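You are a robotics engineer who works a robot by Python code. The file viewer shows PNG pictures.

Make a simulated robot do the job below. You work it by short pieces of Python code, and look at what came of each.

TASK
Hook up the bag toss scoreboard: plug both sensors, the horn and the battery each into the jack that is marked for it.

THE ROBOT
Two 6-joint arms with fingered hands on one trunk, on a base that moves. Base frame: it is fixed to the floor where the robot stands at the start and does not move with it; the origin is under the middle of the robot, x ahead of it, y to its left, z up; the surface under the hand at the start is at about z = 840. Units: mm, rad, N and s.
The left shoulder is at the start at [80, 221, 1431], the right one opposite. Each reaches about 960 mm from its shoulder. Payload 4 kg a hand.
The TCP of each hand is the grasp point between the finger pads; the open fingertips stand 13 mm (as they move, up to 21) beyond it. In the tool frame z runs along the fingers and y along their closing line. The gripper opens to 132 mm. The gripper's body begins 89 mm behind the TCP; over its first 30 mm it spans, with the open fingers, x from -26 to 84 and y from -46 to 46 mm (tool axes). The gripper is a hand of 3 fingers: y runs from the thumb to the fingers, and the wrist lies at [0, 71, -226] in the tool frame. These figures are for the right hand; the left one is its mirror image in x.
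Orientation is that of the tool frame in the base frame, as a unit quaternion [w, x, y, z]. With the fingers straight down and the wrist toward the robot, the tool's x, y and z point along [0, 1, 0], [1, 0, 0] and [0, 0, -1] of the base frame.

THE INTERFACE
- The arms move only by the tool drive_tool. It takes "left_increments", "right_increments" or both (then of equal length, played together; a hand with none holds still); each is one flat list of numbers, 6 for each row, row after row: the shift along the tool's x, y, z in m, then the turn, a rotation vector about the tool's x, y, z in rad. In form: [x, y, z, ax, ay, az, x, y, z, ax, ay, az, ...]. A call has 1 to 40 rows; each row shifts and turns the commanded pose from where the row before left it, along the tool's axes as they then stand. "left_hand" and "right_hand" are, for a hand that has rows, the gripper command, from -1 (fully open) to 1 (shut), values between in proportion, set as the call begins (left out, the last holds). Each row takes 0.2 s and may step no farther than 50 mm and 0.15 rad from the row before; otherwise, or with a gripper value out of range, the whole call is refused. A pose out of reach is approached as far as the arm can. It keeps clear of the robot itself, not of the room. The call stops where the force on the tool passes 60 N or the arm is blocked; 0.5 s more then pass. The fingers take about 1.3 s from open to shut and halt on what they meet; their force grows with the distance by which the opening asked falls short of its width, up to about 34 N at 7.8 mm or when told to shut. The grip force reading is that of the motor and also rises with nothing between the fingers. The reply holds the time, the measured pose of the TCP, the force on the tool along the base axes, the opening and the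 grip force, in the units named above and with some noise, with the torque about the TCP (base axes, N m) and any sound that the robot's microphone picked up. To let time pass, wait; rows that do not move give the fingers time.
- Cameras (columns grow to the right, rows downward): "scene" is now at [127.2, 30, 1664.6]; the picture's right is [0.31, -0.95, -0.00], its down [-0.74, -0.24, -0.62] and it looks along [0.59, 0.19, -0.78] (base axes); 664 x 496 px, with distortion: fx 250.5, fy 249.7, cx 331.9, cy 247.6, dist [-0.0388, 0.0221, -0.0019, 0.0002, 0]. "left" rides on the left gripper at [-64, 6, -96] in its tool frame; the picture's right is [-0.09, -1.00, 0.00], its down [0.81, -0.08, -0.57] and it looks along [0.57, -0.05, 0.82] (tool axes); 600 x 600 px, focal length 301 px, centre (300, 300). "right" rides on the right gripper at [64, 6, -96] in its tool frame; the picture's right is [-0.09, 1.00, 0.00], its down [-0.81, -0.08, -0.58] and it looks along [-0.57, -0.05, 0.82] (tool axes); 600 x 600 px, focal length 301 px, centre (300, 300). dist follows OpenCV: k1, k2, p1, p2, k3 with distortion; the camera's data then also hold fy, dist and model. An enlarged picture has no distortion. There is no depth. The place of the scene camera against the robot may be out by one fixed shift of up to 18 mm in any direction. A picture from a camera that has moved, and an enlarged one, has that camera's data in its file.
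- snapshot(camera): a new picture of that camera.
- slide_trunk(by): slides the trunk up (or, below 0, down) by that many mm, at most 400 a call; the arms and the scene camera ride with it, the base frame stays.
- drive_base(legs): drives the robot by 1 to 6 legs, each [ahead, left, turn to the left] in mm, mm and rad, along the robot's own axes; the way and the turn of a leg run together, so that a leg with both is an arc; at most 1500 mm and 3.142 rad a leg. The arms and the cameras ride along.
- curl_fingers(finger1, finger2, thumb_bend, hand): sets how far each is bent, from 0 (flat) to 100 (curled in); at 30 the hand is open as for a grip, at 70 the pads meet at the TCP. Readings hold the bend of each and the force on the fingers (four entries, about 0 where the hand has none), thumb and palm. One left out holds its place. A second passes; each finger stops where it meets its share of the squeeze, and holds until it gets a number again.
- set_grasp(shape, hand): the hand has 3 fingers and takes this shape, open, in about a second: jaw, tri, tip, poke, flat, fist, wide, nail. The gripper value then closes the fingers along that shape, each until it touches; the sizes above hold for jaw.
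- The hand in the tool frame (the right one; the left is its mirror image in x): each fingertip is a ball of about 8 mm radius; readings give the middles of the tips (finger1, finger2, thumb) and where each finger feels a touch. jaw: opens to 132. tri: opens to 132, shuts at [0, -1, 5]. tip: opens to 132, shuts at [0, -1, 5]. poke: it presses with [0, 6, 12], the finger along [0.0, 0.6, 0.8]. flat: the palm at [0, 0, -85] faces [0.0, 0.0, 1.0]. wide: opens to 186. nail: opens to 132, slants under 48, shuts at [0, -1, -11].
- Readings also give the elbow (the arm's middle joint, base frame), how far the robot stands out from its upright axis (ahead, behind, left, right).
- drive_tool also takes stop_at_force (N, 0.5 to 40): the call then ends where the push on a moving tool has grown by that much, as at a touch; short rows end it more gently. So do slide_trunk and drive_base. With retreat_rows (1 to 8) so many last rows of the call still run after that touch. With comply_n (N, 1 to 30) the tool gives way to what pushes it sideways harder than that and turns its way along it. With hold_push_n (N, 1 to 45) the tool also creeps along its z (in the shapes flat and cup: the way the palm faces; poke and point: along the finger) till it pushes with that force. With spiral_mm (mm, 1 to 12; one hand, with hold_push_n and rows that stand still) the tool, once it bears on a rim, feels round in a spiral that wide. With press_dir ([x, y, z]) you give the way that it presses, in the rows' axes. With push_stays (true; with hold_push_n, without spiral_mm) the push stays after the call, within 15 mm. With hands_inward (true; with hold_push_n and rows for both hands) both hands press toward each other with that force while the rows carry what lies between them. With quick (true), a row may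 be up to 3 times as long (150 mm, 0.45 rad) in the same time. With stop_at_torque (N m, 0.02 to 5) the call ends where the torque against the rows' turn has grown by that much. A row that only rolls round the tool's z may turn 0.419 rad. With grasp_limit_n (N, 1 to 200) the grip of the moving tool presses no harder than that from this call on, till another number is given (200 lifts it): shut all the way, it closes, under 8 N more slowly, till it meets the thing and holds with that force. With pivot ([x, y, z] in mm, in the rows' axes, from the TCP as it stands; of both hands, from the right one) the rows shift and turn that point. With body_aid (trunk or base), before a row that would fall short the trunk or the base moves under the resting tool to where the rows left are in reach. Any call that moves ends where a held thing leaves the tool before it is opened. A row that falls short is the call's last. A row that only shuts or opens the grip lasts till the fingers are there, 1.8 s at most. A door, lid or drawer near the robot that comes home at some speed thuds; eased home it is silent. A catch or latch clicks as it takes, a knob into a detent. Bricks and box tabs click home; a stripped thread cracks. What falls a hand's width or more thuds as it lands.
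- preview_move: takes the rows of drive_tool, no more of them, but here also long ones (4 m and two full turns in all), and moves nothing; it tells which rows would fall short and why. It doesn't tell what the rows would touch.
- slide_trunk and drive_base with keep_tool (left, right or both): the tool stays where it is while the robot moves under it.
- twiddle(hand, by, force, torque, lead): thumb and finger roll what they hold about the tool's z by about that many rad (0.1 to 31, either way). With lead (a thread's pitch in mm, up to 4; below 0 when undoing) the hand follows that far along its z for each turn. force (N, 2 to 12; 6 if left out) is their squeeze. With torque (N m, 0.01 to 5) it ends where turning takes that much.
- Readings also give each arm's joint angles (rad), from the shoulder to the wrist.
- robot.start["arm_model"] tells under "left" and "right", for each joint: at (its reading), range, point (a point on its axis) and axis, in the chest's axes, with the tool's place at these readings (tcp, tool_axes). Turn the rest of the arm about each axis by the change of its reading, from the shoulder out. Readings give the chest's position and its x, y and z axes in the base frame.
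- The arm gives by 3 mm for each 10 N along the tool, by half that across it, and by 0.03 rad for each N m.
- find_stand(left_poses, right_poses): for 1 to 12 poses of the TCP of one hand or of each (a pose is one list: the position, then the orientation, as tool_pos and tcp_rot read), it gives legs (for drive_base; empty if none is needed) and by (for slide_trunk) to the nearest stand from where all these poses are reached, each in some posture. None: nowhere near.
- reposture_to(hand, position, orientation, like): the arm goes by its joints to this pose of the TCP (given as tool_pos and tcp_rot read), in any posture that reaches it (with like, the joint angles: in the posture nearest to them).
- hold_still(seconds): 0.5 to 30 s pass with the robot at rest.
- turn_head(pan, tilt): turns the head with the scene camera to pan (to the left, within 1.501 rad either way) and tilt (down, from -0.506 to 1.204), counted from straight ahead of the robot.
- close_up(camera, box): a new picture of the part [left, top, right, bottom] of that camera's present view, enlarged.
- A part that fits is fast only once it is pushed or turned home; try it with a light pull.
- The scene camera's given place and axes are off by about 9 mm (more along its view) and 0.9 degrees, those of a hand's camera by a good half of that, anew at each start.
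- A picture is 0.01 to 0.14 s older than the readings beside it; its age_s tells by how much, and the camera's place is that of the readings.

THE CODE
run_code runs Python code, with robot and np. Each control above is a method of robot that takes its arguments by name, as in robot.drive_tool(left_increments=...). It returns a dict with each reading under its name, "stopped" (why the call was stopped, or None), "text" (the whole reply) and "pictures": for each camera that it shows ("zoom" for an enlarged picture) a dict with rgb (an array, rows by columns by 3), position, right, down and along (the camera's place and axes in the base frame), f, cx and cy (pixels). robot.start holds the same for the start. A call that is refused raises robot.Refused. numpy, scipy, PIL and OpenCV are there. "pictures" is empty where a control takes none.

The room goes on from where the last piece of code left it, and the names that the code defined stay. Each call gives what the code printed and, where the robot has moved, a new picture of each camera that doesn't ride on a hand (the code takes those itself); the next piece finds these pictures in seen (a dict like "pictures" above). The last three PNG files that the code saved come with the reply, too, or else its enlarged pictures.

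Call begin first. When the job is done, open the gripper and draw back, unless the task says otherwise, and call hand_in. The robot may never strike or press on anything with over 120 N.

Request:
begin()

```text
The code runs in /workdir/runs/start0.
time_s: 0.0
left_tool_pos: [728.9, 220.4, 900.6]
left_tcp_rot: [0.174, 0.685, 0.685, 0.175]
left_force: [0.4, -0.2, 0.8]
left_ft_torque: [0.0, -0.01, -0.02]
left_gripper_width: 131.8
left_grip_force: 0.1
left_shape: jaw
left_bend: [30.0, 30.0, 30.0]
left_finger forces: [0.0, 0.1, 0.0, 0.1, 0.1, 0.0]
left_fingertips: [[-12.3, 74.0, 4.5], [12.4, 74.1, 5.8], [-0.1, -75.2, 4.0]]
left_joint angles: [0.0, 0.641, 0.0, 0.99, 0.0, -1.824, 0.0]
left_elbow: [333.4, 219.9, 1149.8]
right_tool_pos: [679.7, -56.1, 985.3]
right_tcp_rot: [-0.002, 0.707, 0.707, -0.001]
right_force: [0.1, 0.5, -0.4]
right_ft_torque: [0.02, 0.0, -0.01]
right_gripper_width: 131.8
right_grip_force: 0.0
right_shape: jaw
right_bend: [30.0, 30.0, 30.0]
right_finger forces: [0.1, 0.1, 0.0, 0.0, 0.0, 0.0]
right_fingertips: [[11.9, 73.7, 5.2], [-12.5, 73.6, 5.5], [-0.8, -75.3, 4.0]]
right_joint angles: [-0.241, 1.208, 0.0, 0.119, 0.169, -2.002, 0.258]
right_elbow: [430.3, -132.5, 1334.5]
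trunk travel left (down, up): [-684.0, 156.0]
robot x, y, heading: [0.9, -0.1, -0.001]
stands out: [813.0, 290.0, 293.0, 307.0]
chest position: [5.1, 1.0, 1432.2]
chest axes: [[1.0, 0.0, -0.004], [0.0, 1.0, -0.0005], [0.004, 0.0005, 1.0]]
head pan, tilt: [0.311, 0.894]
at 0 s; pictures: scene
```

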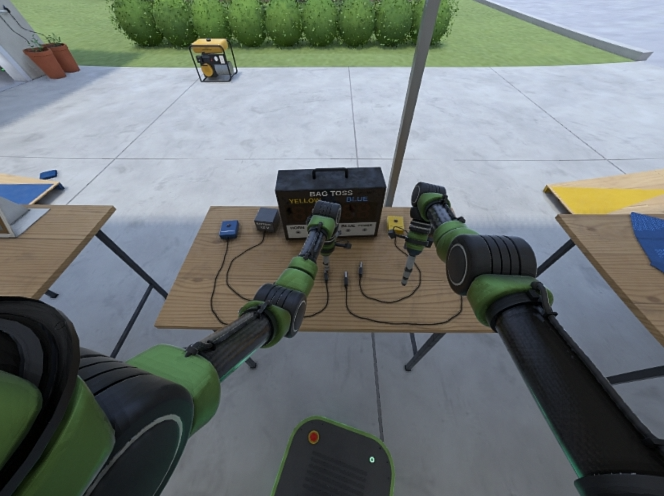

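```python
from PIL import Image
import numpy as np, cv2
print(robot.start.keys())
print(robot.start['arm_model'])
def save(p,name,scale=1):
    im=Image.fromarray(np.asarray(p['rgb']).astype(np.uint8))
    if scale!=1: im=im.resize((int(im.width*scale),int(im.height*scale)),Image.LANCZOS)
    im.save(name)
r=robot.close_up(camera='scene',box=[190,150,490,350])
z=r['pictures']['zoom']; print({k:(v if k!='rgb' else v.shape) for k,v in z.items()})
save(z,'a.png')
r=robot.snapshot(camera='left'); save(r['pictures']['left'],'l.png'); L0=r['pictures']['left']
r=robot.snapshot(camera='right'); save(r['pictures']['right'],'r.png'); R0=r['pictures']['right']
print({k:(v if k!='rgb' else v.shape) for k,v in R0.items()})
print(r.keys())
```

```text
dict_keys(['stopped', 'text', 'time_s', 'left_tool_pos', 'left_tcp_rot', 'left_force', 'left_ft_torque', 'left_gripper_width', 'left_grip_force', 'left_shape', 'left_bend', 'left_finger forces', 'left_fingertips', 'left_joint angles', 'left_elbow', 'right_tool_pos', 'right_tcp_rot', 'right_force', 'right_ft_torque', 'right_gripper_width', 'right_grip_force', 'right_shape', 'right_bend', 'right_finger forces', 'right_fingertips', 'right_joint angles', 'right_elbow', 'trunk travel left (down, up)', 'robot x, y, heading', 'stands out', 'chest position', 'chest axes', 'head pan, tilt', 'pictures', 'arm_model'])
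{'left': {'at': [0.0, 0.64001, 0.0, 0.98943, 0.0, -1.82474, 0.0], 'range': [[-1.8675, 1.8675], [-1.15192, 2.16421], [0.0, 0.0], [0.03491, 2.56563], [-2.86234, 2.86234], [-2.00713, 2.00713], [-3.00197, 3.00197]], 'point': [[73.9, 220.1, 104.2], [74.3, 220.1, 0.6], [141.8, 220.2, -89.4], [329.8, 220.2, -276.5], [441.4, 220.3, -307.6], [673.5, 220.3, -293.0], [660.2, 220.3, -361.8]], 'axis': [[-0.004, -0.0005, 1.0], [0.0, -1.0, -0.0005], [0.0, 0.0, 0.0], [0.0, -1.0, -0.0005], [-0.998, 0.0, -0.0625], [0.0, -1.0, -0.0005], [0.1902, -0.0005, 0.9818]], 'slides': [False, False, False, False, False, False, False], 'tcp': [721.2, 220.4, -524.6], 'tool_axes': [[-0.0001, 1.0, 0.0005], [0.8743, -0.0002, 0.4854], [0.4854, 0.0005, -0.8743]]}, 'right': {'at': [-0.24138, 1.20707, 0.0, 0.11956, 0.16947, -2.00259, 0.25831], 'range': [[-1.8675, 1.8675], [-1.15192, 2.16421], [0.0, 0.0], [0.03491, 2.56563], [-2.86234, 2.86234], [-2.00713, 2.00713], [-3.00197, 3.00197]], 'point': [[73.9, -221.6, 103.9], [74.3, -221.6, 0.3], [176.6, -196.4, -39.3], [428.1, -134.5, -96.1], [522.6, -111.3, -159.0], [741.9, -57.3, -214.3], [697.3, -57.3, -268.3]], 'axis': [[0.004, 0.0005, -1.0], [0.2391, -0.971, 0.0005], [0.0, 0.0, 0.0], [0.2391, -0.971, 0.0005], [0.9432, 0.2321, -0.2379], [0.1967, -0.9668, -0.1633], [-0.6379, 0.0003, -0.7701]], 'slides': [False, False, False, False, False, False, False], 'tcp': [672.6, -57.2, -440.4], 'tool_axes': [[0.0, 1.0, 0.0003], [1.0, 0.0, 0.0063], [0.0063, 0.0003, -1.0]]}}
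{'position': array([ 127.2,   30. , 1664.6]), 'right': array([ 3.065e-01, -9.519e-01, -7.000e-04]), 'down': array([-0.7442, -0.2391, -0.6237]), 'along': array([ 0.5935,  0.1917, -0.7817]), 'f': 545.4, 'cx': 313.9, 'cy': 242.6, 'age_s': 0.016, 'rgb': (498, 664, 3)}
{'position': array([ 687.1,    7.1, 1081.7]), 'right': array([ 0.9958, -0.092 , -0.0015]), 'down': array([-0.0745, -0.8155,  0.574 ]), 'along': array([-0.054 , -0.5715, -0.8188]), 'f': 301.1, 'cx': 300.0, 'cy': 300.0, 'age_s': 0.023, 'rgb': (600, 600, 3)}
dict_keys(['stopped', 'text', 'taken', 'pictures'])
at 0 s; pictures: a.png, l.png, r.png
```

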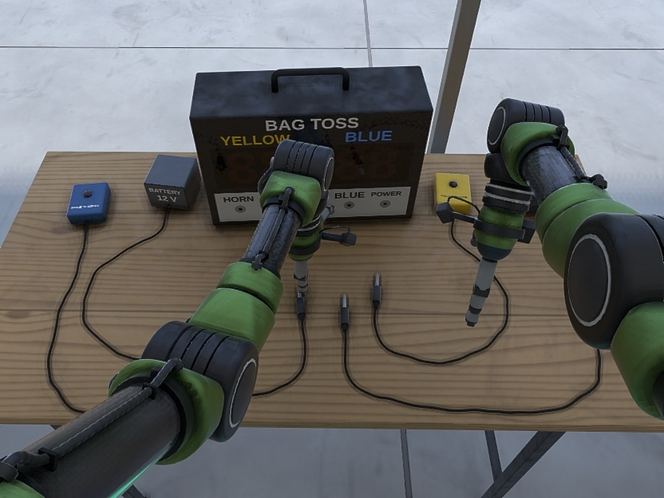

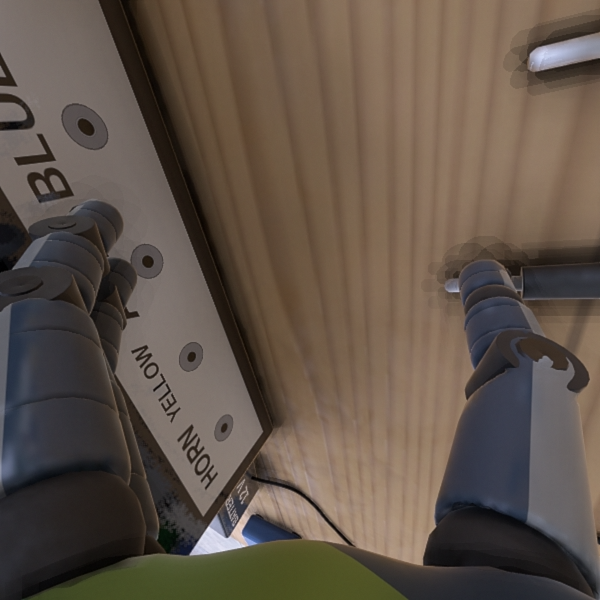

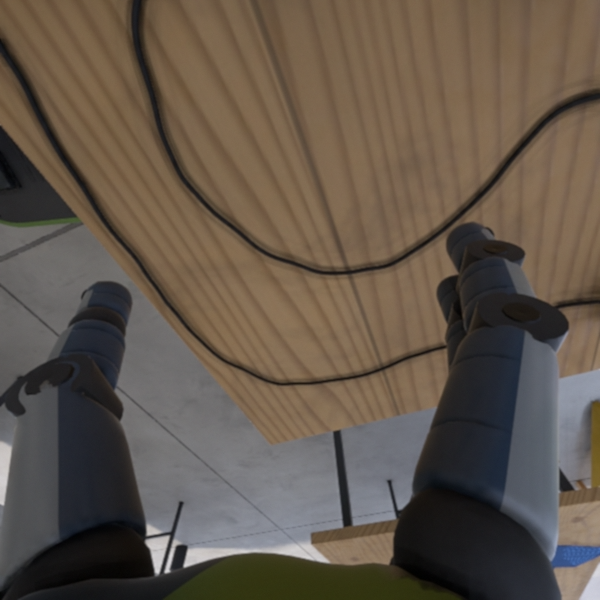

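```python
from scipy.spatial.transform import Rotation as Rot
import math, time
S={}
def upd(r):
    for k,v in r.items():
        if k not in('pictures','text'): S[k]=v
    return r
upd(robot.start)
def q2R(q): return Rot.from_quat([q[1],q[2],q[3],q[0]]).as_matrix()
def R2q(R):
    x,y,z,w=Rot.from_matrix(R).as_quat(); return [float(w),float(x),float(y),float(z)]
def pose(h): return np.array(S[h+'_tool_pos'],float), q2R(S[h+'_tcp_rot'])
def rows_between(p0,R0,p1,R1,step=40,astep=0.12,n=None):
    rv=Rot.from_matrix(R0.T@R1).as_rotvec()
    if n is None: n=max(1,int(np.ceil(max(np.linalg.norm(p1-p0)/step,np.linalg.norm(rv)/astep))))
    rows=[];R=R0.copy();d=(p1-p0)/n
    for i in range(n):
        rows+=list(R.T@d/1000)+list(rv/n)
        R=R@Rot.from_rotvec(rv/n).as_matrix()
    return [float(x) for x in rows]
def brief(h):
    p,R=pose(h)
    print(h,'t',S['time_s'],'pos',np.round(p,1),'x',np.round(R[:,0],3),'y',np.round(R[:,1],3),'z',np.round(R[:,2],3),'F',S[h+'_force'],'T',S[h+'_ft_torque'],'w',S[h+'_gripper_width'],'g',S[h+'_grip_force'],'stop',S.get('stopped'))
def move(h,p1=None,R1=None,step=40,astep=0.12,grip=None,pre=False,tail=0,**kw):
    p0,R0=pose(h)
    p1=p0 if p1 is None else np.array(p1,float)
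    R1=R0 if R1 is None else R1
    rows=rows_between(p0,R0,p1,R1,step,astep)+[0.0]*6*tail
    if pre:
        r=robot.preview_move(**{h+'_increments':rows}); print(r['text']); return r
    for i in range(0,len(rows),240):
        a={h+'_increments':rows[i:i+240]}
        if grip is not None: a[h+'_hand']=grip
        r=upd(robot.drive_tool(**a,**kw))
        if r['stopped']: break
    brief(h)
    return r
def snap(c,name=None,scale=1):
    p=robot.snapshot(camera=c)['pictures'][c]
    if name: save(p,name,scale)
    return p
def zoom(c,box,name=None,scale=1):
    p=robot.close_up(camera=c,box=[int(b) for b in box])['pictures']['zoom']
    if name: save(p,name,scale)
    return p
def ray(p,u,v):
    fy=p.get('fy',p['f'])
    if p.get('dist') is not None and np.any(np.array(p['dist'])!=0):
        K=np.array([[p['f'],0,p['cx']],[0,fy,p['cy']],[0,0,1.]])
        x,y=cv2.undistortPoints(np.array([[[u,v]]],float),K,np.array(p['dist'],float))[0,0]
    else: x,y=(u-p['cx'])/p['f'],(v-p['cy'])/fy
    d=np.array(p['along'])+x*np.array(p['right'])+y*np.array(p['down'])
    return np.array(p['position'],float),d/np.linalg.norm(d)
def onz(p,u,v,z):
    o,d=ray(p,u,v); return o+d*(z-o[2])/d[2]
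def proj(p,X):
    d=np.array(X,float)-p['position']; a=d@p['along']
    return np.array([p['cx']+p['f']*(d@p['right'])/a,p['cy']+p.get('fy',p['f'])*(d@p['down'])/a])
def tri(rays):
    A=np.zeros((3,3));b=np.zeros(3)
    for o,d in rays:
        M=np.eye(3)-np.outer(d,d);A+=M;b+=M@o
    X=np.linalg.solve(A,b)
    return X,[float(np.linalg.norm(np.cross(X-o,d))) for o,d in rays]
np.set_printoptions(suppress=True,precision=3,linewidth=160)
for uv in [(85,127),(147,261),(191,357),(223,427)]:
    o,d=ray(L0,*uv); print(o,d)
for uv in [(218,224),(412,220),(240,209),(348,205),(385,203),(301,300),(344,310),(377,288)]:
    print(uv,onz(z,*uv,840))
p,R=pose('left')
move('left',p+[-60,0,100])
move('left',[620,480,1100],pre=True)
move('right',[620,-330,1100],pre=True)
```

```text
[686.9 157.  987.7] [ 0.859  0.127 -0.497]
[686.9 157.  987.7] [ 0.737  0.457 -0.498]
[686.9 157.  987.7] [ 0.551  0.705 -0.446]
[686.9 157.  987.7] [ 0.379  0.844 -0.38 ]
(218, 224) [739.963 428.285 840.   ]
(412, 220) [868.341  63.15  840.   ]
(240, 209) [790.511 402.155 840.   ]
(348, 205) [868.333 195.946 840.   ]
(385, 203) [896.922 125.131 840.   ]
(301, 300) [621.506 213.981 840.   ]
(344, 310) [624.993 135.251 840.   ]
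(377, 288) [688.024  90.994 840.   ]
left t 1.4 pos [699.5 220.3 947.2] x [ 0.     1.    -0.001] y [0.877 0.    0.481] z [ 0.481 -0.001 -0.877] F [-0.2, 0.3, -0.9] T [0.02, 0.02, 0.0] w 131.8 g 0.0 stop None
left hand would fall short: row 1, 2, 3, 4, 5, 6, 7, 8 (row 1: joint 5 at its end (1 is at the shoulder); short by 40.0 mm and 0.0 rad; no clear posture reaches the last pose from here; it does with the base -71.0 mm ahead and 71.0 to the left and the trunk moved by 150.0; it does with the tool turned by [0.332, -0.367, 0.175] rad about the base axes; with body_aid the robot looks for a place from which the rows are in reach)
left fingertips at the last pose, as now bent (base frame): [[687.0, 468.0, 1133.0], [687.0, 492.0, 1133.0], [556.0, 480.0, 1062.0]]
right hand would fall short: row 1, 2, 3, 4, 5, 6, 7, 8 (row 1: joint 3, 5 at its end (1 is at the shoulder); short by 29.0 mm and 0.0 rad; no clear posture reaches the last pose from here; it does with the base 424.0 mm ahead and 424.0 to the left and the trunk moved by 150.0; with body_aid the robot looks for a place from which the rows are in reach)
right fingertips at the last pose, as now bent (base frame): [[690.0, -319.0, 1096.0], [690.0, -343.0, 1096.0], [541.0, -331.0, 1097.0]]
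at 1 s; pictures: scene
```

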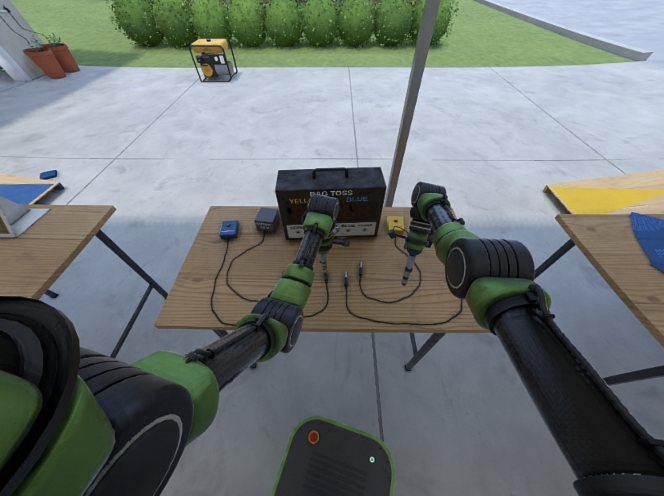

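```python
from scipy.optimize import least_squares
AM=robot.start['arm_model']
def fk_chest(h,q,full=False):
    m=AM[h];T=np.eye(4);pts=[]
    for i in range(7):
        a=np.array(m['axis'][i],float);p=np.array(m['point'][i],float)
        pts.append(T[:3,:3]@p+T[:3,3])
        if np.linalg.norm(a)<.5: continue
        a/=np.linalg.norm(a);R=Rot.from_rotvec(a*(q[i]-m['at'][i])).as_matrix()
        A=np.eye(4);A[:3,:3]=R;A[:3,3]=p-R@p;T=T@A
    Rt=np.array(m['tool_axes']).T
    out=(T[:3,:3]@np.array(m['tcp'])+T[:3,3],T[:3,:3]@Rt)
    return out+(pts,) if full else out
def chest(): return np.array(S['chest position'],float),np.array(S['chest axes'],float).T
def fk(h,q,ch=None):
    c,C=ch or chest();p,R=fk_chest(h,q);return c+C@p,C@R
for h in('left','right'):
    print(fk(h,S[h+'_joint angles']),pose(h),S[h+'_joint angles'])
IDX=[0,1,3,4,5,6]
def ik(h,p,R,seed,ch=None):
    rg=np.array(AM[h]['range'])[IDX]
    def f(x):
        q=np.zeros(7);q[IDX]=x;pp,RR=fk(h,q,ch)
        return np.r_[(pp-p)/200,Rot.from_matrix(RR.T@R).as_rotvec()]
    x0=np.clip(np.array(seed)[IDX],rg[:,0]+1e-3,rg[:,1]-1e-3)
    s=least_squares(f,x0,bounds=(rg[:,0],rg[:,1]),max_nfev=60)
    q=np.zeros(7);q[IDX]=s.x
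    return q,np.linalg.norm(s.fun),float(np.min(np.minimum(s.x-rg[:,0],rg[:,1]-s.x)))
def iks(h,p,R,ch=None,n=12):
    rg=np.array(AM[h]['range']);out=[];rs=np.random.RandomState(0)
    for i in range(n):
        seed=S[h+'_joint angles'] if i==0 else rs.uniform(rg[:,0],rg[:,1])*[.3,.6,0,.8,1,1,1]
        q,e,m=ik(h,p,R,seed,ch)
        if e<2e-3 and not any(np.abs(q-o[0]).max()<.05 for o in out): out.append((q,m))
    return out
r=upd(robot.slide_trunk(by=150)); print(r['text'])
```

```text
(array([694.807, 220.666, 950.61 ]), array([[ 0.   ,  0.876,  0.483],
       [ 1.   ,  0.001, -0.002],
       [-0.002,  0.483, -0.876]])) (array([699.5, 220.3, 947.2]), array([[ 0.   ,  0.877,  0.481],
       [ 1.   ,  0.   , -0.001],
       [-0.001,  0.481, -0.877]])) [0.0, 0.55, 0.0, 1.276, 0.002, -2.021, 0.0]
(array([675.368, -56.742, 989.345]), array([[-0.   ,  1.   , -0.001],
       [ 1.   ,  0.   , -0.001],
       [-0.001, -0.001, -1.   ]])) (array([679.5, -56.2, 985.8]), array([[ 0.   ,  1.   , -0.006],
       [ 1.   ,  0.   ,  0.   ],
       [ 0.   , -0.006, -1.   ]])) [-0.241, 1.189, 0.0, 0.157, 0.171, -2.025, 0.262]
time_s: 3.8
left_tool_pos: [698.3, 221.2, 1096.4]
left_tcp_rot: [0.176, 0.685, 0.685, 0.175]
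left_force: [-0.4, 0.5, -0.2]
left_ft_torque: [0.0, 0.01, -0.03]
left_gripper_width: 131.8
left_grip_force: 0.0
left_shape: jaw
left_bend: [30.0, 30.0, 30.0]
left_finger forces: [0.0, 0.1, 0.1, 0.0, 0.0, 0.0]
left_fingertips: [[-12.3, 74.0, 4.5], [12.4, 74.1, 5.8], [-0.1, -75.2, 4.0]]
left_joint angles: [0.0, 0.548, 0.0, 1.278, 0.002, -2.019, 0.0]
left_elbow: [306.3, 219.1, 1279.8]
right_tool_pos: [680.1, -57.3, 1134.5]
right_tcp_rot: [-0.002, 0.707, 0.707, -0.002]
right_force: [-1.4, -0.3, -0.2]
right_ft_torque: [0.0, 0.0, -0.01]
right_gripper_width: 131.8
right_grip_force: 0.1
right_shape: jaw
right_bend: [30.0, 30.0, 30.0]
right_finger forces: [0.1, 0.0, 0.0, 0.0, 0.1, 0.0]
right_fingertips: [[11.9, 73.7, 5.2], [-12.5, 73.6, 5.5], [-0.8, -75.3, 4.0]]
right_joint angles: [-0.241, 1.203, 0.0, 0.124, 0.169, -2.005, 0.258]
right_elbow: [432.0, -132.3, 1482.3]
trunk travel left (down, up): [-834.0, 6.0]
robot x, y, heading: [0.9, -0.1, -0.001]
stands out: [813.0, 290.0, 293.0, 307.0]
chest position: [5.7, 0.4, 1581.5]
chest axes: [[1.0, 0.0, -0.0035], [0.0, 1.0, -0.0004], [0.0035, 0.0004, 1.0]]
head pan, tilt: [0.311, 0.894]
at 4 s; pictures: scene
```

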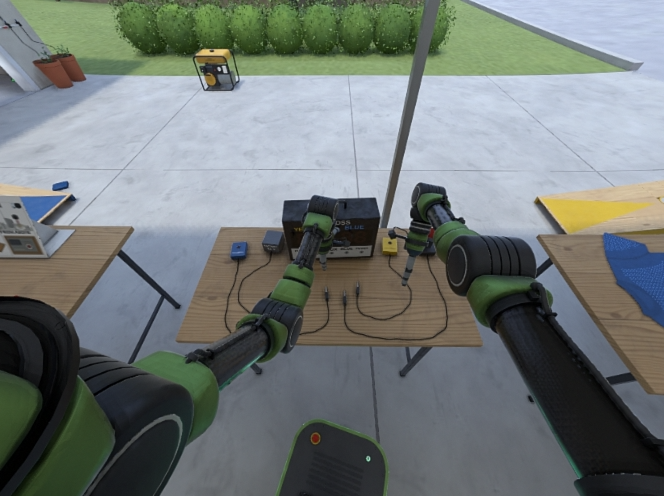

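```python
def jrows(h,q1,n=None,q0=None):
    q0=np.array(S[h+'_joint angles'] if q0 is None else q0,float);q1=np.array(q1,float)
    if n is None:
        n=1
        while True:
            P=[fk(h,q0+(q1-q0)*i/n) for i in range(n+1)]
            if max(np.linalg.norm(P[i+1][0]-P[i][0]) for i in range(n))<45 and max(np.linalg.norm(Rot.from_matrix(P[i][1].T@P[i+1][1]).as_rotvec()) for i in range(n))<.13: break
            n+=1
    P=[fk(h,q0+(q1-q0)*i/n) for i in range(n+1)]
    rows=[]
    for i in range(n):
        rows+=list(P[i][1].T@(P[i+1][0]-P[i][0])/1000)+list(Rot.from_matrix(P[i][1].T@P[i+1][1]).as_rotvec())
    return [float(x) for x in rows],P
def jmove(h,q1,pre=False,**kw):
    rows,P=jrows(h,q1)
    if pre:
        print('n',len(rows)//6,'end',P[-1][0],'minz',min(p[0][2] for p in P))
        print(robot.preview_move(**{h+'_increments':rows[:240]})['text']);return
    for i in range(0,len(rows),240):
        r=upd(robot.drive_tool(**{h+'_increments':rows[i:i+240]},**kw))
        if r['stopped']: break
    brief(h);print(S[h+'_joint angles'])
    return r
jmove('left',[0.75,0.55,0,1.28,0,-1.85,0])
jmove('right',[0.45,1.0,0,0.4,0.17,-1.85,0.26])
Z1=zoom('scene',[200,180,470,360],'a.png',1.5)
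```

```text
left t 6.7 pos [ 564.8  667.9 1112.1] x [-0.682  0.731  0.   ] y [0.569 0.53  0.629] z [ 0.46   0.429 -0.778] F [0.0, -0.7, 0.5] T [-0.02, -0.02, -0.02] w 131.8 g 0.1 stop None
[0.749, 0.546, 0.0, 1.292, 0.003, -1.852, 0.002]
right t 9.5 pos [ 672.8 -488.7 1077.4] x [0.651 0.757 0.051] y [ 0.733 -0.644  0.22 ] z [ 0.199 -0.106 -0.974] F [-0.6, 0.7, 0.4] T [-0.03, 0.0, 0.05] w 131.8 g 0.0 stop None
[0.456, 0.96, 0.0, 0.476, 0.171, -1.885, 0.258]
at 9 s; pictures: scene, a.png
```

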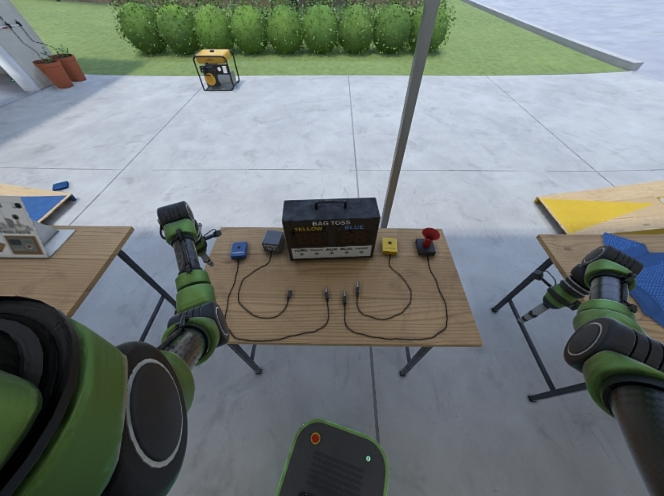

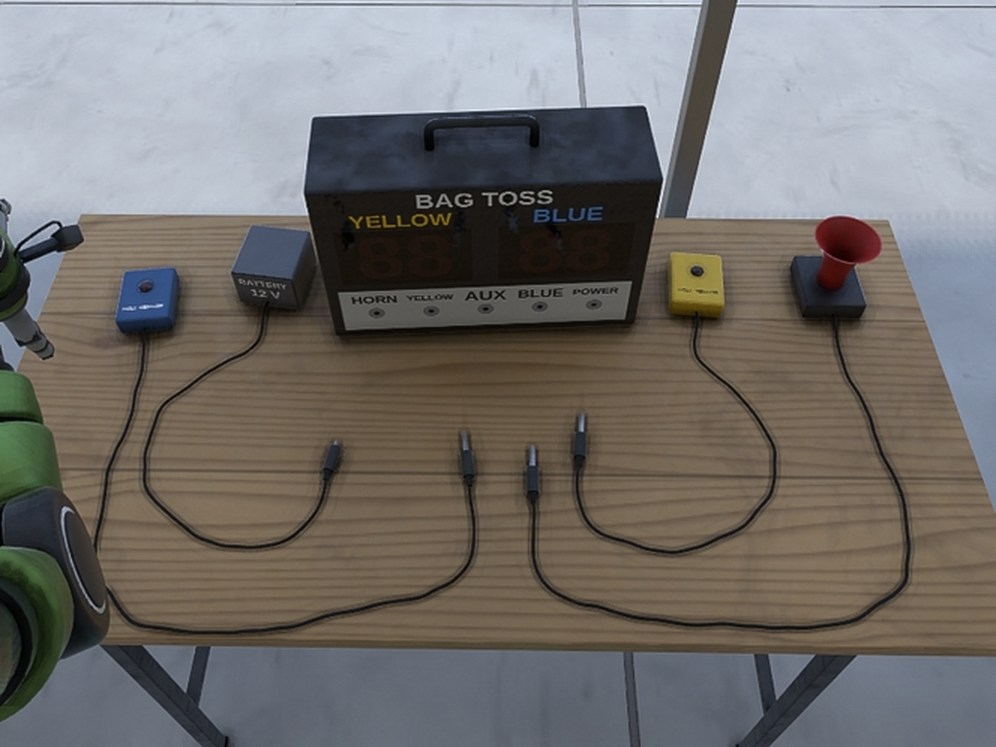

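```python
Z2=zoom('scene',[282,225,382,275],'a.png',1.5)
Z3=zoom('scene',[278,270,378,320],'b.png',1.5)
print(Z2['rgb'].shape,Z2['f'],Z3['rgb'].shape)
def o1(u,v,z=840): return onz(Z1,u/1.5,v/1.5,z)
for n,uv in dict(bl=(338,336),br=(634,323),batt_tip=(337,440),batt_end=(328,478),blue_tip=(464,432),blue_end=(470,484),horn_tip=(532,446),horn_end=(533,502),yel_tip=(582,413),yel_end=(579,466),tfl=(105,645),tfr=(990,657),tbl=(82,215),tbr=(888,221),bat=(266,308),blu=(145,333),yel=(696,316),horn=(836,318)).items(): print(n,o1(*uv,843))
```

```text
(498, 664, 3) 1659.6 (498, 664, 3)
bl [730.666 429.989 843.   ]
br [870.612  64.017 843.   ]
batt_tip [588.027 368.773 843.   ]
batt_end [538.386 358.452 843.   ]
blue_tip [645.427 226.183 843.   ]
blue_end [582.122 197.313 843.   ]
horn_tip [652.325 142.169 843.   ]
horn_end [582.851 120.974 843.   ]
yel_tip [715.265  96.105 843.   ]
yel_end [643.745  81.803 843.   ]
tfl [291.572 501.453 843.   ]
tfr [ 561.336 -376.473  843.   ]
tbl [816.515 874.966 843.   ]
tbr [1165.07  -249.088  843.   ]
bat [743.671 541.018 843.   ]
blu [657.273 674.209 843.   ]
yel [907.404 -12.437 843.   ]
horn [ 961.231 -190.817  843.   ]
at 9 s; pictures: a.png, b.png
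```

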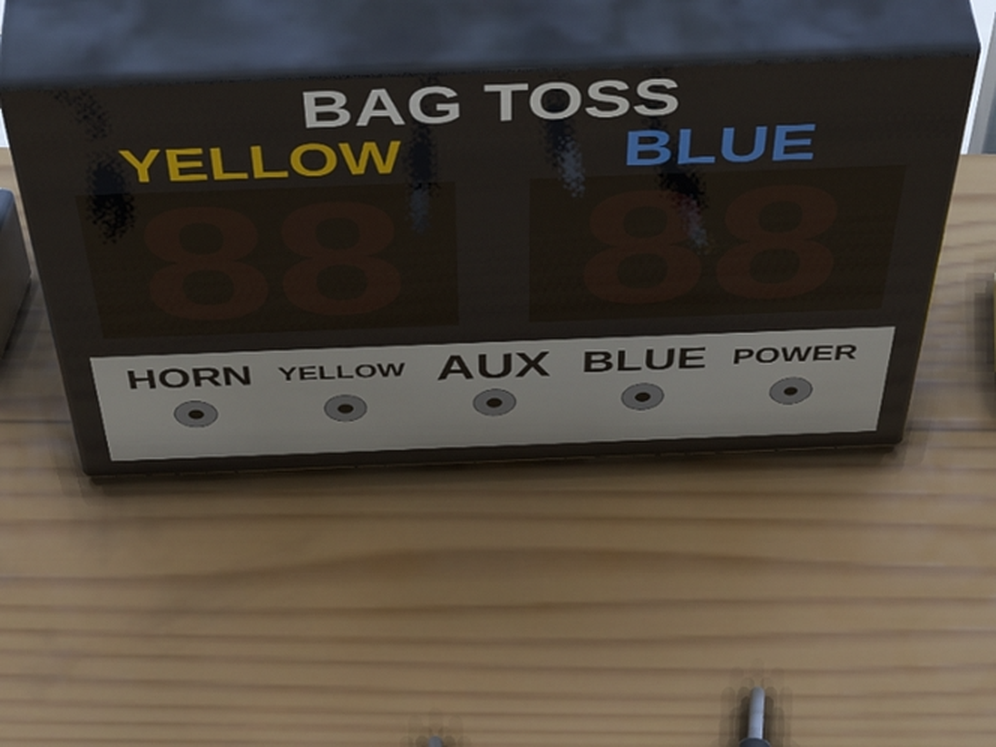

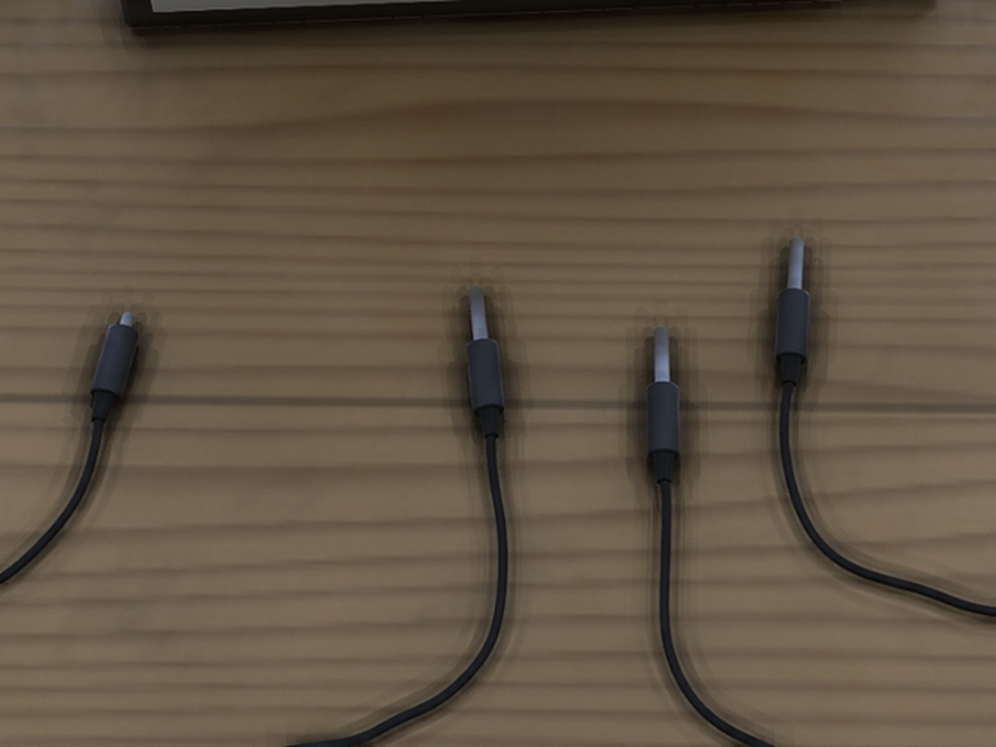

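```python
def hand(h,g,n=1,**kw):
    r=upd(robot.drive_tool(**{h+'_increments':[0.0]*6*n,h+'_hand':float(g)},**kw))
    print(h,'w',S[h+'_gripper_width'],'g',S[h+'_grip_force'],'bend',S[h+'_bend'],'tips',S[h+'_fingertips'],'ff',S[h+'_finger forces'],'F',S[h+'_force'],r['stopped'])
    return r
ims=[]
for sh in ['jaw','tri','tip','nail']:
    upd(robot.set_grasp(shape=sh,hand='right')); print(sh)
    for g in (0.4,0.79):
        hand('right',g,2)
    ims.append(snap('right')['rgb'])
Image.fromarray(np.vstack([np.hstack(ims[:2]),np.hstack(ims[2:])])).save('a.png')
# panel plane
bl,br=o1(338,336),o1(634,323)
e=(br-bl);e/=np.linalg.norm(e);n=np.array([-e[1],e[0],0]);print(e,n,np.degrees(np.arctan2(n[1],n[0])))
def onplane(p,u,v,P0,n):
    o,d=ray(p,u,v);return o+d*((P0-o)@n)/(d@n)
for uv in [(305,194),(662,178),(376,313),(431,311),(485,309),(539,307),(594,304)]:
    print(onplane(Z1,uv[0]/1.5,uv[1]/1.5,bl,n))
```

```text
jaw
right w 39.0 g 0.0 bend [58.0, 58.0, 58.0] tips [[12.3, 27.8, 4.8], [-11.6, 27.9, 5.2], [-0.7, -28.7, 3.8]] ff [0.1, 0.1, 0.1, 0.0, 0.1, 0.0] F [0.0, -0.9, 1.1] None
right w 15.0 g 0.0 bend [66.0, 66.0, 66.0] tips [[12.4, 14.9, 5.1], [-12.3, 15.7, 6.0], [-0.3, -15.9, 3.8]] ff [0.0, 0.1, 0.0, 0.0, 0.1, 0.1] F [-0.1, -0.1, 0.0] None
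tri
right w 38.7 g 0.0 bend [58.0, 58.0, 58.0] tips [[12.3, 27.7, 4.5], [-11.8, 28.1, 4.8], [-0.4, -29.4, 4.1]] ff [0.1, 0.0, 0.0, 0.0, 0.1, 0.0] F [0.4, 0.3, -0.2] None
right w 14.7 g 0.1 bend [66.0, 66.0, 65.0] tips [[12.5, 15.0, 4.7], [-12.7, 13.4, 5.5], [-0.5, -15.2, 4.2]] ff [0.0, 0.0, 0.0, 0.1, 0.1, 0.1] F [0.1, 0.3, 0.4] None
tip
right w 39.5 g 0.0 bend [58.0, 58.0, 58.0] tips [[12.4, 27.7, 5.1], [-12.0, 28.5, 4.7], [0.5, -29.3, 3.6]] ff [0.1, 0.1, 0.0, 0.0, 0.0, 0.0] F [0.4, 0.3, 0.5] None
right w 14.0 g 0.1 bend [66.0, 66.0, 66.0] tips [[12.7, 15.3, 4.4], [-12.2, 15.3, 4.6], [-0.2, -16.5, 4.1]] ff [0.0, 0.0, 0.0, 0.0, 0.0, 0.0] F [-0.2, -0.1, 0.6] None
nail
right w 39.6 g 0.1 bend [62.0, 62.0, 48.0] tips [[11.4, 28.2, -11.5], [-12.9, 27.7, -10.7], [-0.2, -29.8, -11.3]] ff [0.0, 0.0, 0.0, 0.1, 0.1, 0.0] F [-0.1, 0.6, 0.1] None
right w 12.9 g 0.0 bend [71.0, 71.0, 52.0] tips [[12.2, 15.1, -10.8], [-12.8, 14.3, -11.6], [-0.1, -15.9, -12.0]] ff [0.0, 0.0, 0.0, 0.0, 0.0, 0.0] F [-0.5, 0.4, -0.2] None
[ 0.357 -0.934 -0.   ] [0.934 0.357 0.   ] 20.92658194260807
[ 731.837  433.042 1105.348]
[ 871.825   66.959 1108.706]
[751.964 380.408 886.339]
[777.099 314.677 885.551]
[801.9   249.818 884.851]
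[826.823 184.643 884.147]
[852.265 118.11  885.477]
at 28 s; pictures: scene, a.png
```

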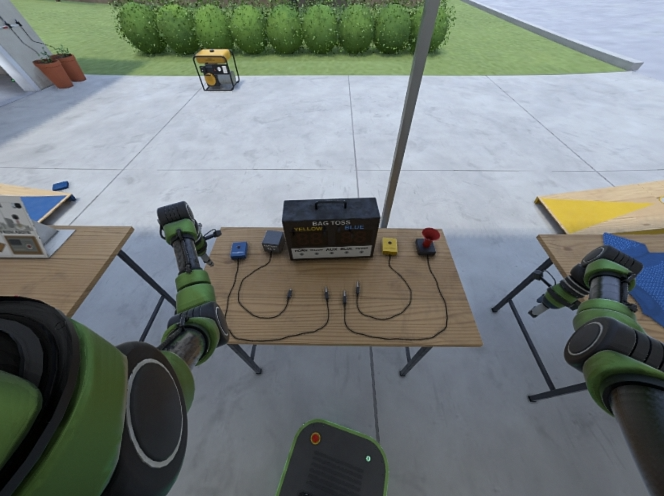

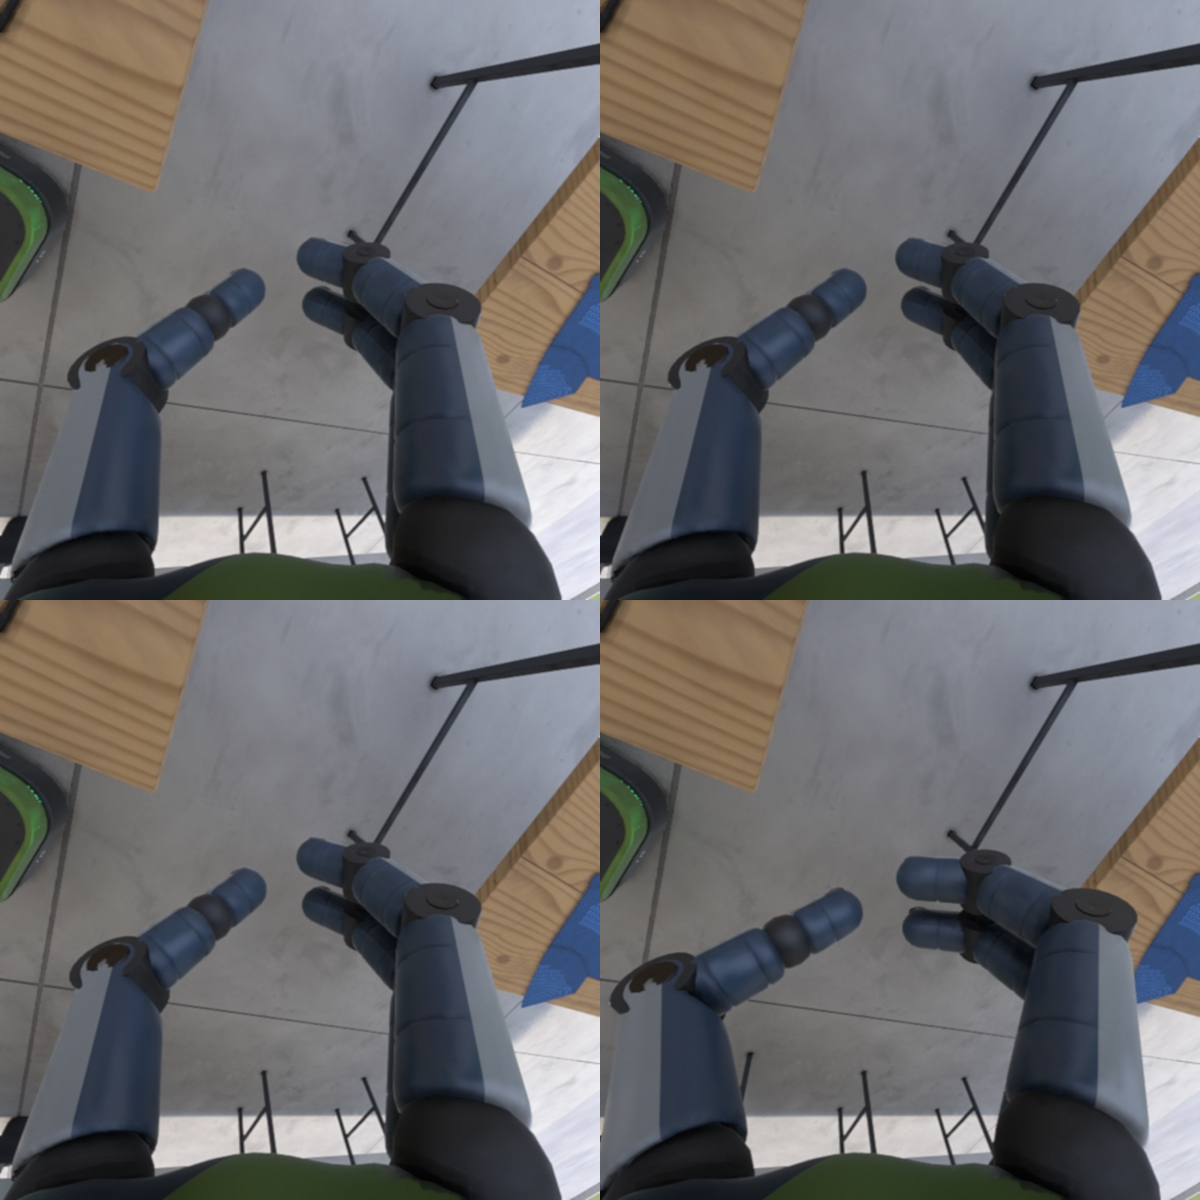

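```python
upd(robot.set_grasp(shape='jaw',hand='right'))
C=np.array([801.9,249.8,885.]);N=n.copy();Lf=np.array([-N[1],N[0],0]);UP=np.array([0,0,1.])
def Rg(h,yaw,tilt,roll=0):
    # yaw: direction of the plug's pin; tilt: lean back; roll>0 lowers the thumb
    f=np.array([np.cos(yaw),np.sin(yaw),0]);z=-UP*np.cos(tilt)+f*np.sin(tilt);xf=f*np.cos(tilt)+UP*np.sin(tilt)
    x=-xf if h=='right' else xf
    R=np.c_[x,np.cross(z,x),z]
    ax=-f if h=='right' else f
    return Rot.from_rotvec(-ax*roll).as_matrix()@R
yaw0=np.arctan2(N[1],N[0])
T={'pb':([560,363,852],.2),'pbl':([600,205,852],.43),'ph':([602,127,852],.3),'py':([665,86,852],.2),'jH':(C+140*Lf-25*N,yaw0),'jY':(C+70*Lf-25*N,yaw0),'jB':(C-70*Lf-25*N,yaw0),'jP':(C-140*Lf-25*N,yaw0)}
c0,C0=chest()
for h in('left','right'):
  for dz in (0,-100,-200):
    print(h,dz)
    for k,(p,y) in T.items():
        s=iks(h,np.array(p,float),Rg(h,y,np.radians(11)),(c0+[0,0,dz],C0),n=5)
        print('  ',k,[(np.round(q,2).tolist(),round(m,2)) for q,m in s])
```

```text
left 0
   pb [([0.14, 0.32, 0.0, 0.86, -0.78, -1.17, -1.13], 0.83), ([0.14, 0.32, 0.0, 0.86, 2.36, 1.17, 2.01], 0.5)]
   pbl []
   ph []
   py []
   jH []
   jY []
   jB []
   jP []
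left -100
   pb [([0.14, 0.21, 0.0, 1.32, -0.72, -1.43, -1.38], 0.57), ([0.14, 0.21, 0.0, 1.32, 2.43, 1.43, 1.76], 0.44)]
   pbl [([-0.19, 0.41, 0.0, 1.03, -0.66, -1.73, -0.89], 0.28), ([-0.19, 0.41, 0.0, 1.03, 2.48, 1.73, 2.25], 0.28)]
   ph [([-0.33, 0.45, 0.0, 0.97, -0.66, -1.72, -0.87], 0.29), ([-0.33, 0.45, 0.0, 0.97, 2.48, 1.72, 2.27], 0.29)]
   py []
   jH []
   jY []
   jB []
   jP []
left -200
   pb [([0.14, 0.21, 0.0, 1.62, -0.71, -1.66, -1.57], 0.35), ([0.14, 0.21, 0.0, 1.62, 2.43, 1.66, 1.57], 0.35)]
   pbl [([-0.19, 0.38, 0.0, 1.37, -0.72, -1.97, -1.1], 0.04), ([-0.19, 0.39, 0.0, 1.37, 2.42, 1.97, 2.05], 0.04)]
   ph [([-0.33, 0.42, 0.0, 1.32, -0.71, -1.96, -1.07], 0.04), ([-0.33, 0.42, 0.0, 1.32, 2.43, 1.96, 2.07], 0.04)]
   py [([-0.36, 0.63, 0.0, 0.96, -0.69, -1.81, -1.03], 0.19), ([-0.36, 0.63, 0.0, 0.96, 2.45, 1.81, 2.11], 0.19)]
   jH [([0.11, 0.8, 0.0, 0.76, -0.72, -1.58, -1.25], 0.42), ([0.11, 0.8, 0.0, 0.76, 2.42, 1.58, 1.9], 0.42)]
   jY [([0.01, 0.94, 0.0, 0.49, -0.71, -1.55, -1.08], 0.45), ([0.01, 0.94, 0.0, 0.49, 2.43, 1.55, 2.06], 0.43)]
   jB []
   jP []
right 0
   pb []
   pbl []
   ph []
   py []
   jH []
   jY []
   jB []
   jP []
right -100
   pb []
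   pbl []
   ph []
   py []
   jH []
   jY []
   jB []
   jP []
right -200
   pb []
   pbl []
   ph [([-0.72, 0.7, 0.0, 0.85, -0.71, -1.68, -1.11], 0.33), ([-0.72, 0.7, 0.0, 0.84, 2.43, 1.68, 2.03], 0.33)]
   py [([-0.61, 0.89, 0.0, 0.48, -0.7, -1.54, -1.01], 0.45), ([-0.61, 0.89, 0.0, 0.48, 2.44, 1.54, 2.13], 0.43)]
   jH []
   jY []
   jB []
   jP []
at 29 s; pictures: scene
```

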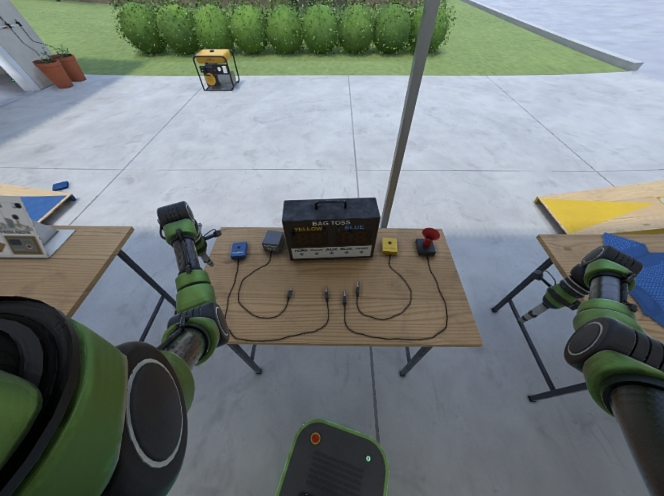

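```python
def chest_at(x,y,th,z):
    Rz=Rot.from_rotvec([0,0,th]).as_matrix()
    return np.array([x,y,z])+Rz@np.array([5,0,0]),Rz@C0
res=[]
t0=time.time()
for h,ss in(('left',(-250,-150,-50,50)),('right',(50,150,250,350))):
  for d in (760,700,640):
    for s_ in ss:
      for z_ in (1430,1480,1530):
        b=C-d*N+s_*Lf
        ch=chest_at(b[0],b[1],yaw0,z_)
        mm=[]
        for k in('pb','ph','jH','jP'):
            p,y=T[k]
            q,e,m=ik(h,np.array(p,float),Rg(h,y,np.radians(11)),[0,.4,0,1.1,-.7,-1.6,-1.1],ch)
            mm.append(m if e<2e-3 else -1)
            if mm[-1]<0:break
        res.append((min(mm),h,d,s_,z_,np.round(mm,2),np.round(b[:2])))
res.sort(key=lambda x:-x[0])
for r_ in res[:20]:print(r_)
print(time.time()-t0)
sc=seen['scene']
for uv in [(260,373),(402,376),(252,352),(408,360),(335,420),(300,428),(380,445)]: print(uv,onz(sc,*uv,0),onz(sc,*uv,300))
_=zoom('scene',[200,320,480,496],'a.png',1.3)
```

```text
(0.49553804518373323, 'left', 640, -250, 1530, array([1.06, 0.54, 0.82, 0.5 ]), array([ 293., -212.]))
(0.45548344451175193, 'left', 700, -250, 1480, array([0.92, 0.46, 0.77, 0.49]), array([ 237., -234.]))
(0.38088819369046, 'left', 760, -250, 1430, array([0.8 , 0.38, 0.66, 0.41]), array([ 181., -255.]))
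(0.36640090680484816, 'left', 640, -250, 1480, array([0.91, 0.43, 0.7 , 0.37]), array([ 293., -212.]))
(0.34687182975888997, 'left', 640, -150, 1530, array([0.9 , 0.35, 0.68, 0.5 ]), array([ 258., -119.]))
(0.346039570625001, 'left', 700, -250, 1430, array([0.79, 0.35, 0.65, 0.36]), array([ 237., -234.]))
(0.32117139226520974, 'right', 640, 350, 1530, array([0.32, 0.85, 0.58, 0.86]), array([ 79., 348.]))
(0.30503562596750394, 'left', 700, -250, 1530, array([1.05, 0.57, 0.62, 0.31]), array([ 237., -234.]))
(0.2924058371785118, 'right', 700, 250, 1530, array([0.3 , 0.63, 0.29, 0.62]), array([ 59., 233.]))
(0.2593558160326135, 'right', 700, 350, 1480, array([0.26, 0.7 , 0.55, 0.71]), array([ 23., 327.]))
(0.25344198254276007, 'left', 640, -250, 1430, array([0.77, 0.32, 0.58, 0.25]), array([ 293., -212.]))
(0.23385217652683687, 'left', 640, -150, 1480, array([0.78, 0.23, 0.56, 0.33]), array([ 258., -119.]))
(0.21367346768982975, 'right', 760, 350, 1430, array([0.21, 0.58, 0.57, 0.25]), array([-33., 305.]))
(0.20854418340692948, 'right', 640, 250, 1530, array([0.21, 0.63, 0.49, 0.82]), array([115., 255.]))
(0.2053846757542952, 'right', 640, 350, 1480, array([0.21, 0.73, 0.46, 0.85]), array([ 79., 348.]))
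(0.1844879120219325, 'left', 700, -150, 1430, array([0.65, 0.18, 0.52, 0.36]), array([ 202., -140.]))
(0.18213817608411098, 'right', 640, 150, 1530, array([0.18, 0.42, 0.5 , 0.68]), array([151., 161.]))
(0.16279641441904125, 'right', 700, 250, 1480, array([0.16, 0.52, 0.49, 0.77]), array([ 59., 233.]))
(0.14790483841882218, 'right', 700, 350, 1430, array([0.15, 0.58, 0.43, 0.8 ]), array([ 23., 327.]))
(0.1355992848686336, 'right', 760, 250, 1430, array([0.14, 0.42, 0.4 , 0.66]), array([  3., 212.]))
7.305951356887817
(260, 373) [334.83  602.633   0.   ] [300.393 507.912 300.   ]
(402, 376) [ 606.976 -302.412    0.   ] [ 527.554 -247.531  300.   ]
(252, 352) [439.834 720.305   0.   ] [388.04  606.132 300.   ]
(408, 360) [ 721.043 -327.04     0.   ] [ 622.766 -268.088  300.   ]
(335, 420) [238.304  47.479   0.   ] [219.823  44.524 300.   ]
(300, 428) [136.128 233.447   0.   ] [134.536 199.751 300.   ]
(380, 445) [ 202.185 -234.852    0.   ] [ 189.675 -191.138  300.   ]
at 29 s; pictures: a.png
```

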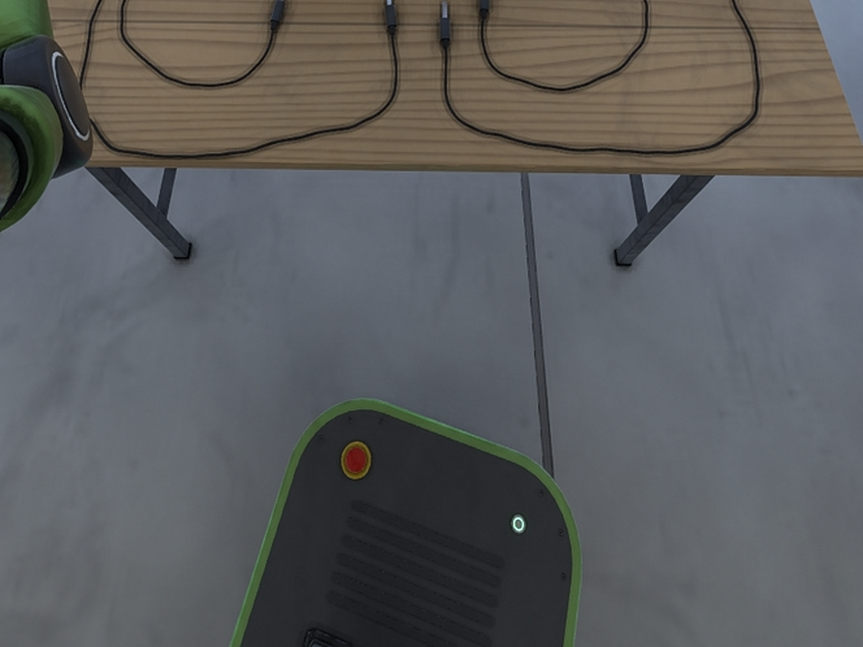

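```python
qr=[0.45,0.25,0,1.75,0.17,-1.75,0.26]
print(fk('right',qr))
jmove('right',qr,pre=True)
jmove('right',qr)
b=C-680*N-250*Lf;print(b)
```

```text
(array([ 623.847, -466.058, 1146.004]), array([[ 0.58 ,  0.396,  0.712],
       [ 0.786, -0.501, -0.362],
       [ 0.214,  0.769, -0.602]]))
n 6 end [ 623.847 -466.058 1146.004] minz 1073.287464694976
every row is in reach
right fingertips at the last pose, as now bent (base frame): [[667.0, -495.0, 1201.0], [653.0, -514.0, 1196.0], [601.0, -430.0, 1086.0]]
right t 31.7 pos [ 625.8 -464.1 1146.8] x [0.585 0.784 0.207] y [ 0.401 -0.502  0.767] z [ 0.705 -0.366 -0.608] F [1.2, -0.4, -0.5] T [-0.03, -0.04, 0.0] w 132.0 g 0.0 stop None
[0.449, 0.251, 0.0, 1.756, 0.168, -1.761, 0.264]
[ 256.046 -226.586  885.   ]
at 32 s; pictures: scene
```

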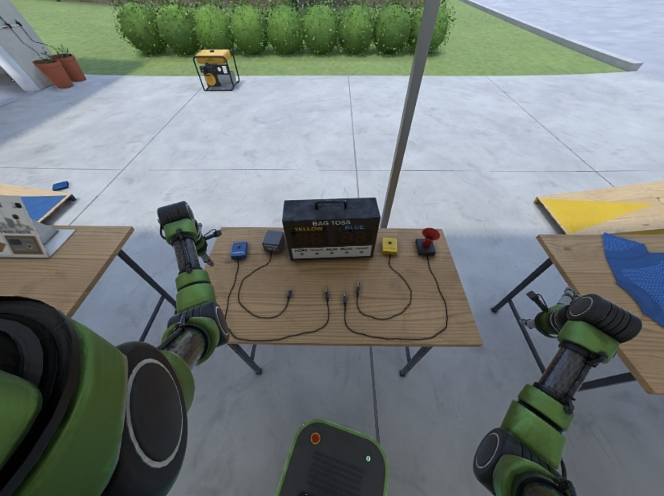

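```python
r=upd(robot.drive_base(legs=[[0,0,float(yaw0)],[0,float(b@Lf),0],[float(b@N),0,0]]));print(r['text'])
r=upd(robot.turn_head(pan=0.35,tilt=1.0))
```

```text
time_s: 37.0
left_tool_pos: [539.3, 602.7, 1113.1]
left_tcp_rot: [0.073, 0.208, 0.919, 0.326]
left_force: [-0.4, -0.1, -0.6]
left_ft_torque: [0.03, 0.01, -0.01]
left_gripper_width: 131.8
left_grip_force: 0.2
left_shape: jaw
left_bend: [30.0, 30.0, 30.0]
left_finger forces: [0.0, 0.0, 0.0, 0.0, 0.0, 0.0]
left_fingertips: [[-12.3, 74.0, 4.5], [12.4, 74.1, 5.8], [-0.1, -75.2, 4.0]]
left_joint angles: [0.747, 0.55, 0.0, 1.283, -0.002, -1.848, 0.002]
left_elbow: [353.9, 218.1, 1280.1]
right_tool_pos: [1011.1, -426.7, 1148.2]
right_tcp_rot: [0.286, 0.738, 0.508, 0.338]
right_force: [-0.3, -0.3, 0.2]
right_ft_torque: [0.03, 0.03, -0.03]
right_gripper_width: 132.0
right_grip_force: 0.0
right_shape: jaw
right_bend: [30.0, 30.0, 25.0]
right_finger forces: [0.0, 0.0, 0.1, 0.1, 0.0, 0.0]
right_fingertips: [[11.9, 73.9, 4.7], [-12.2, 73.2, 6.2], [-0.4, -74.9, 3.9]]
right_joint angles: [0.45, 0.25, 0.0, 1.759, 0.168, -1.763, 0.262]
right_elbow: [543.3, -411.3, 1228.4]
trunk travel left (down, up): [-834.0, 6.0]
robot x, y, heading: [263.9, -225.6, 0.376]
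stands out: [677.0, 290.0, 731.0, 526.0]
chest position: [262.8, -223.0, 1581.5]
chest axes: [[0.9304, 0.3666, -0.0018], [-0.3666, 0.9304, -0.0005], [0.0015, 0.0011, 1.0]]
head pan, tilt: [0.311, 0.894]
at 38 s; pictures: scene
```

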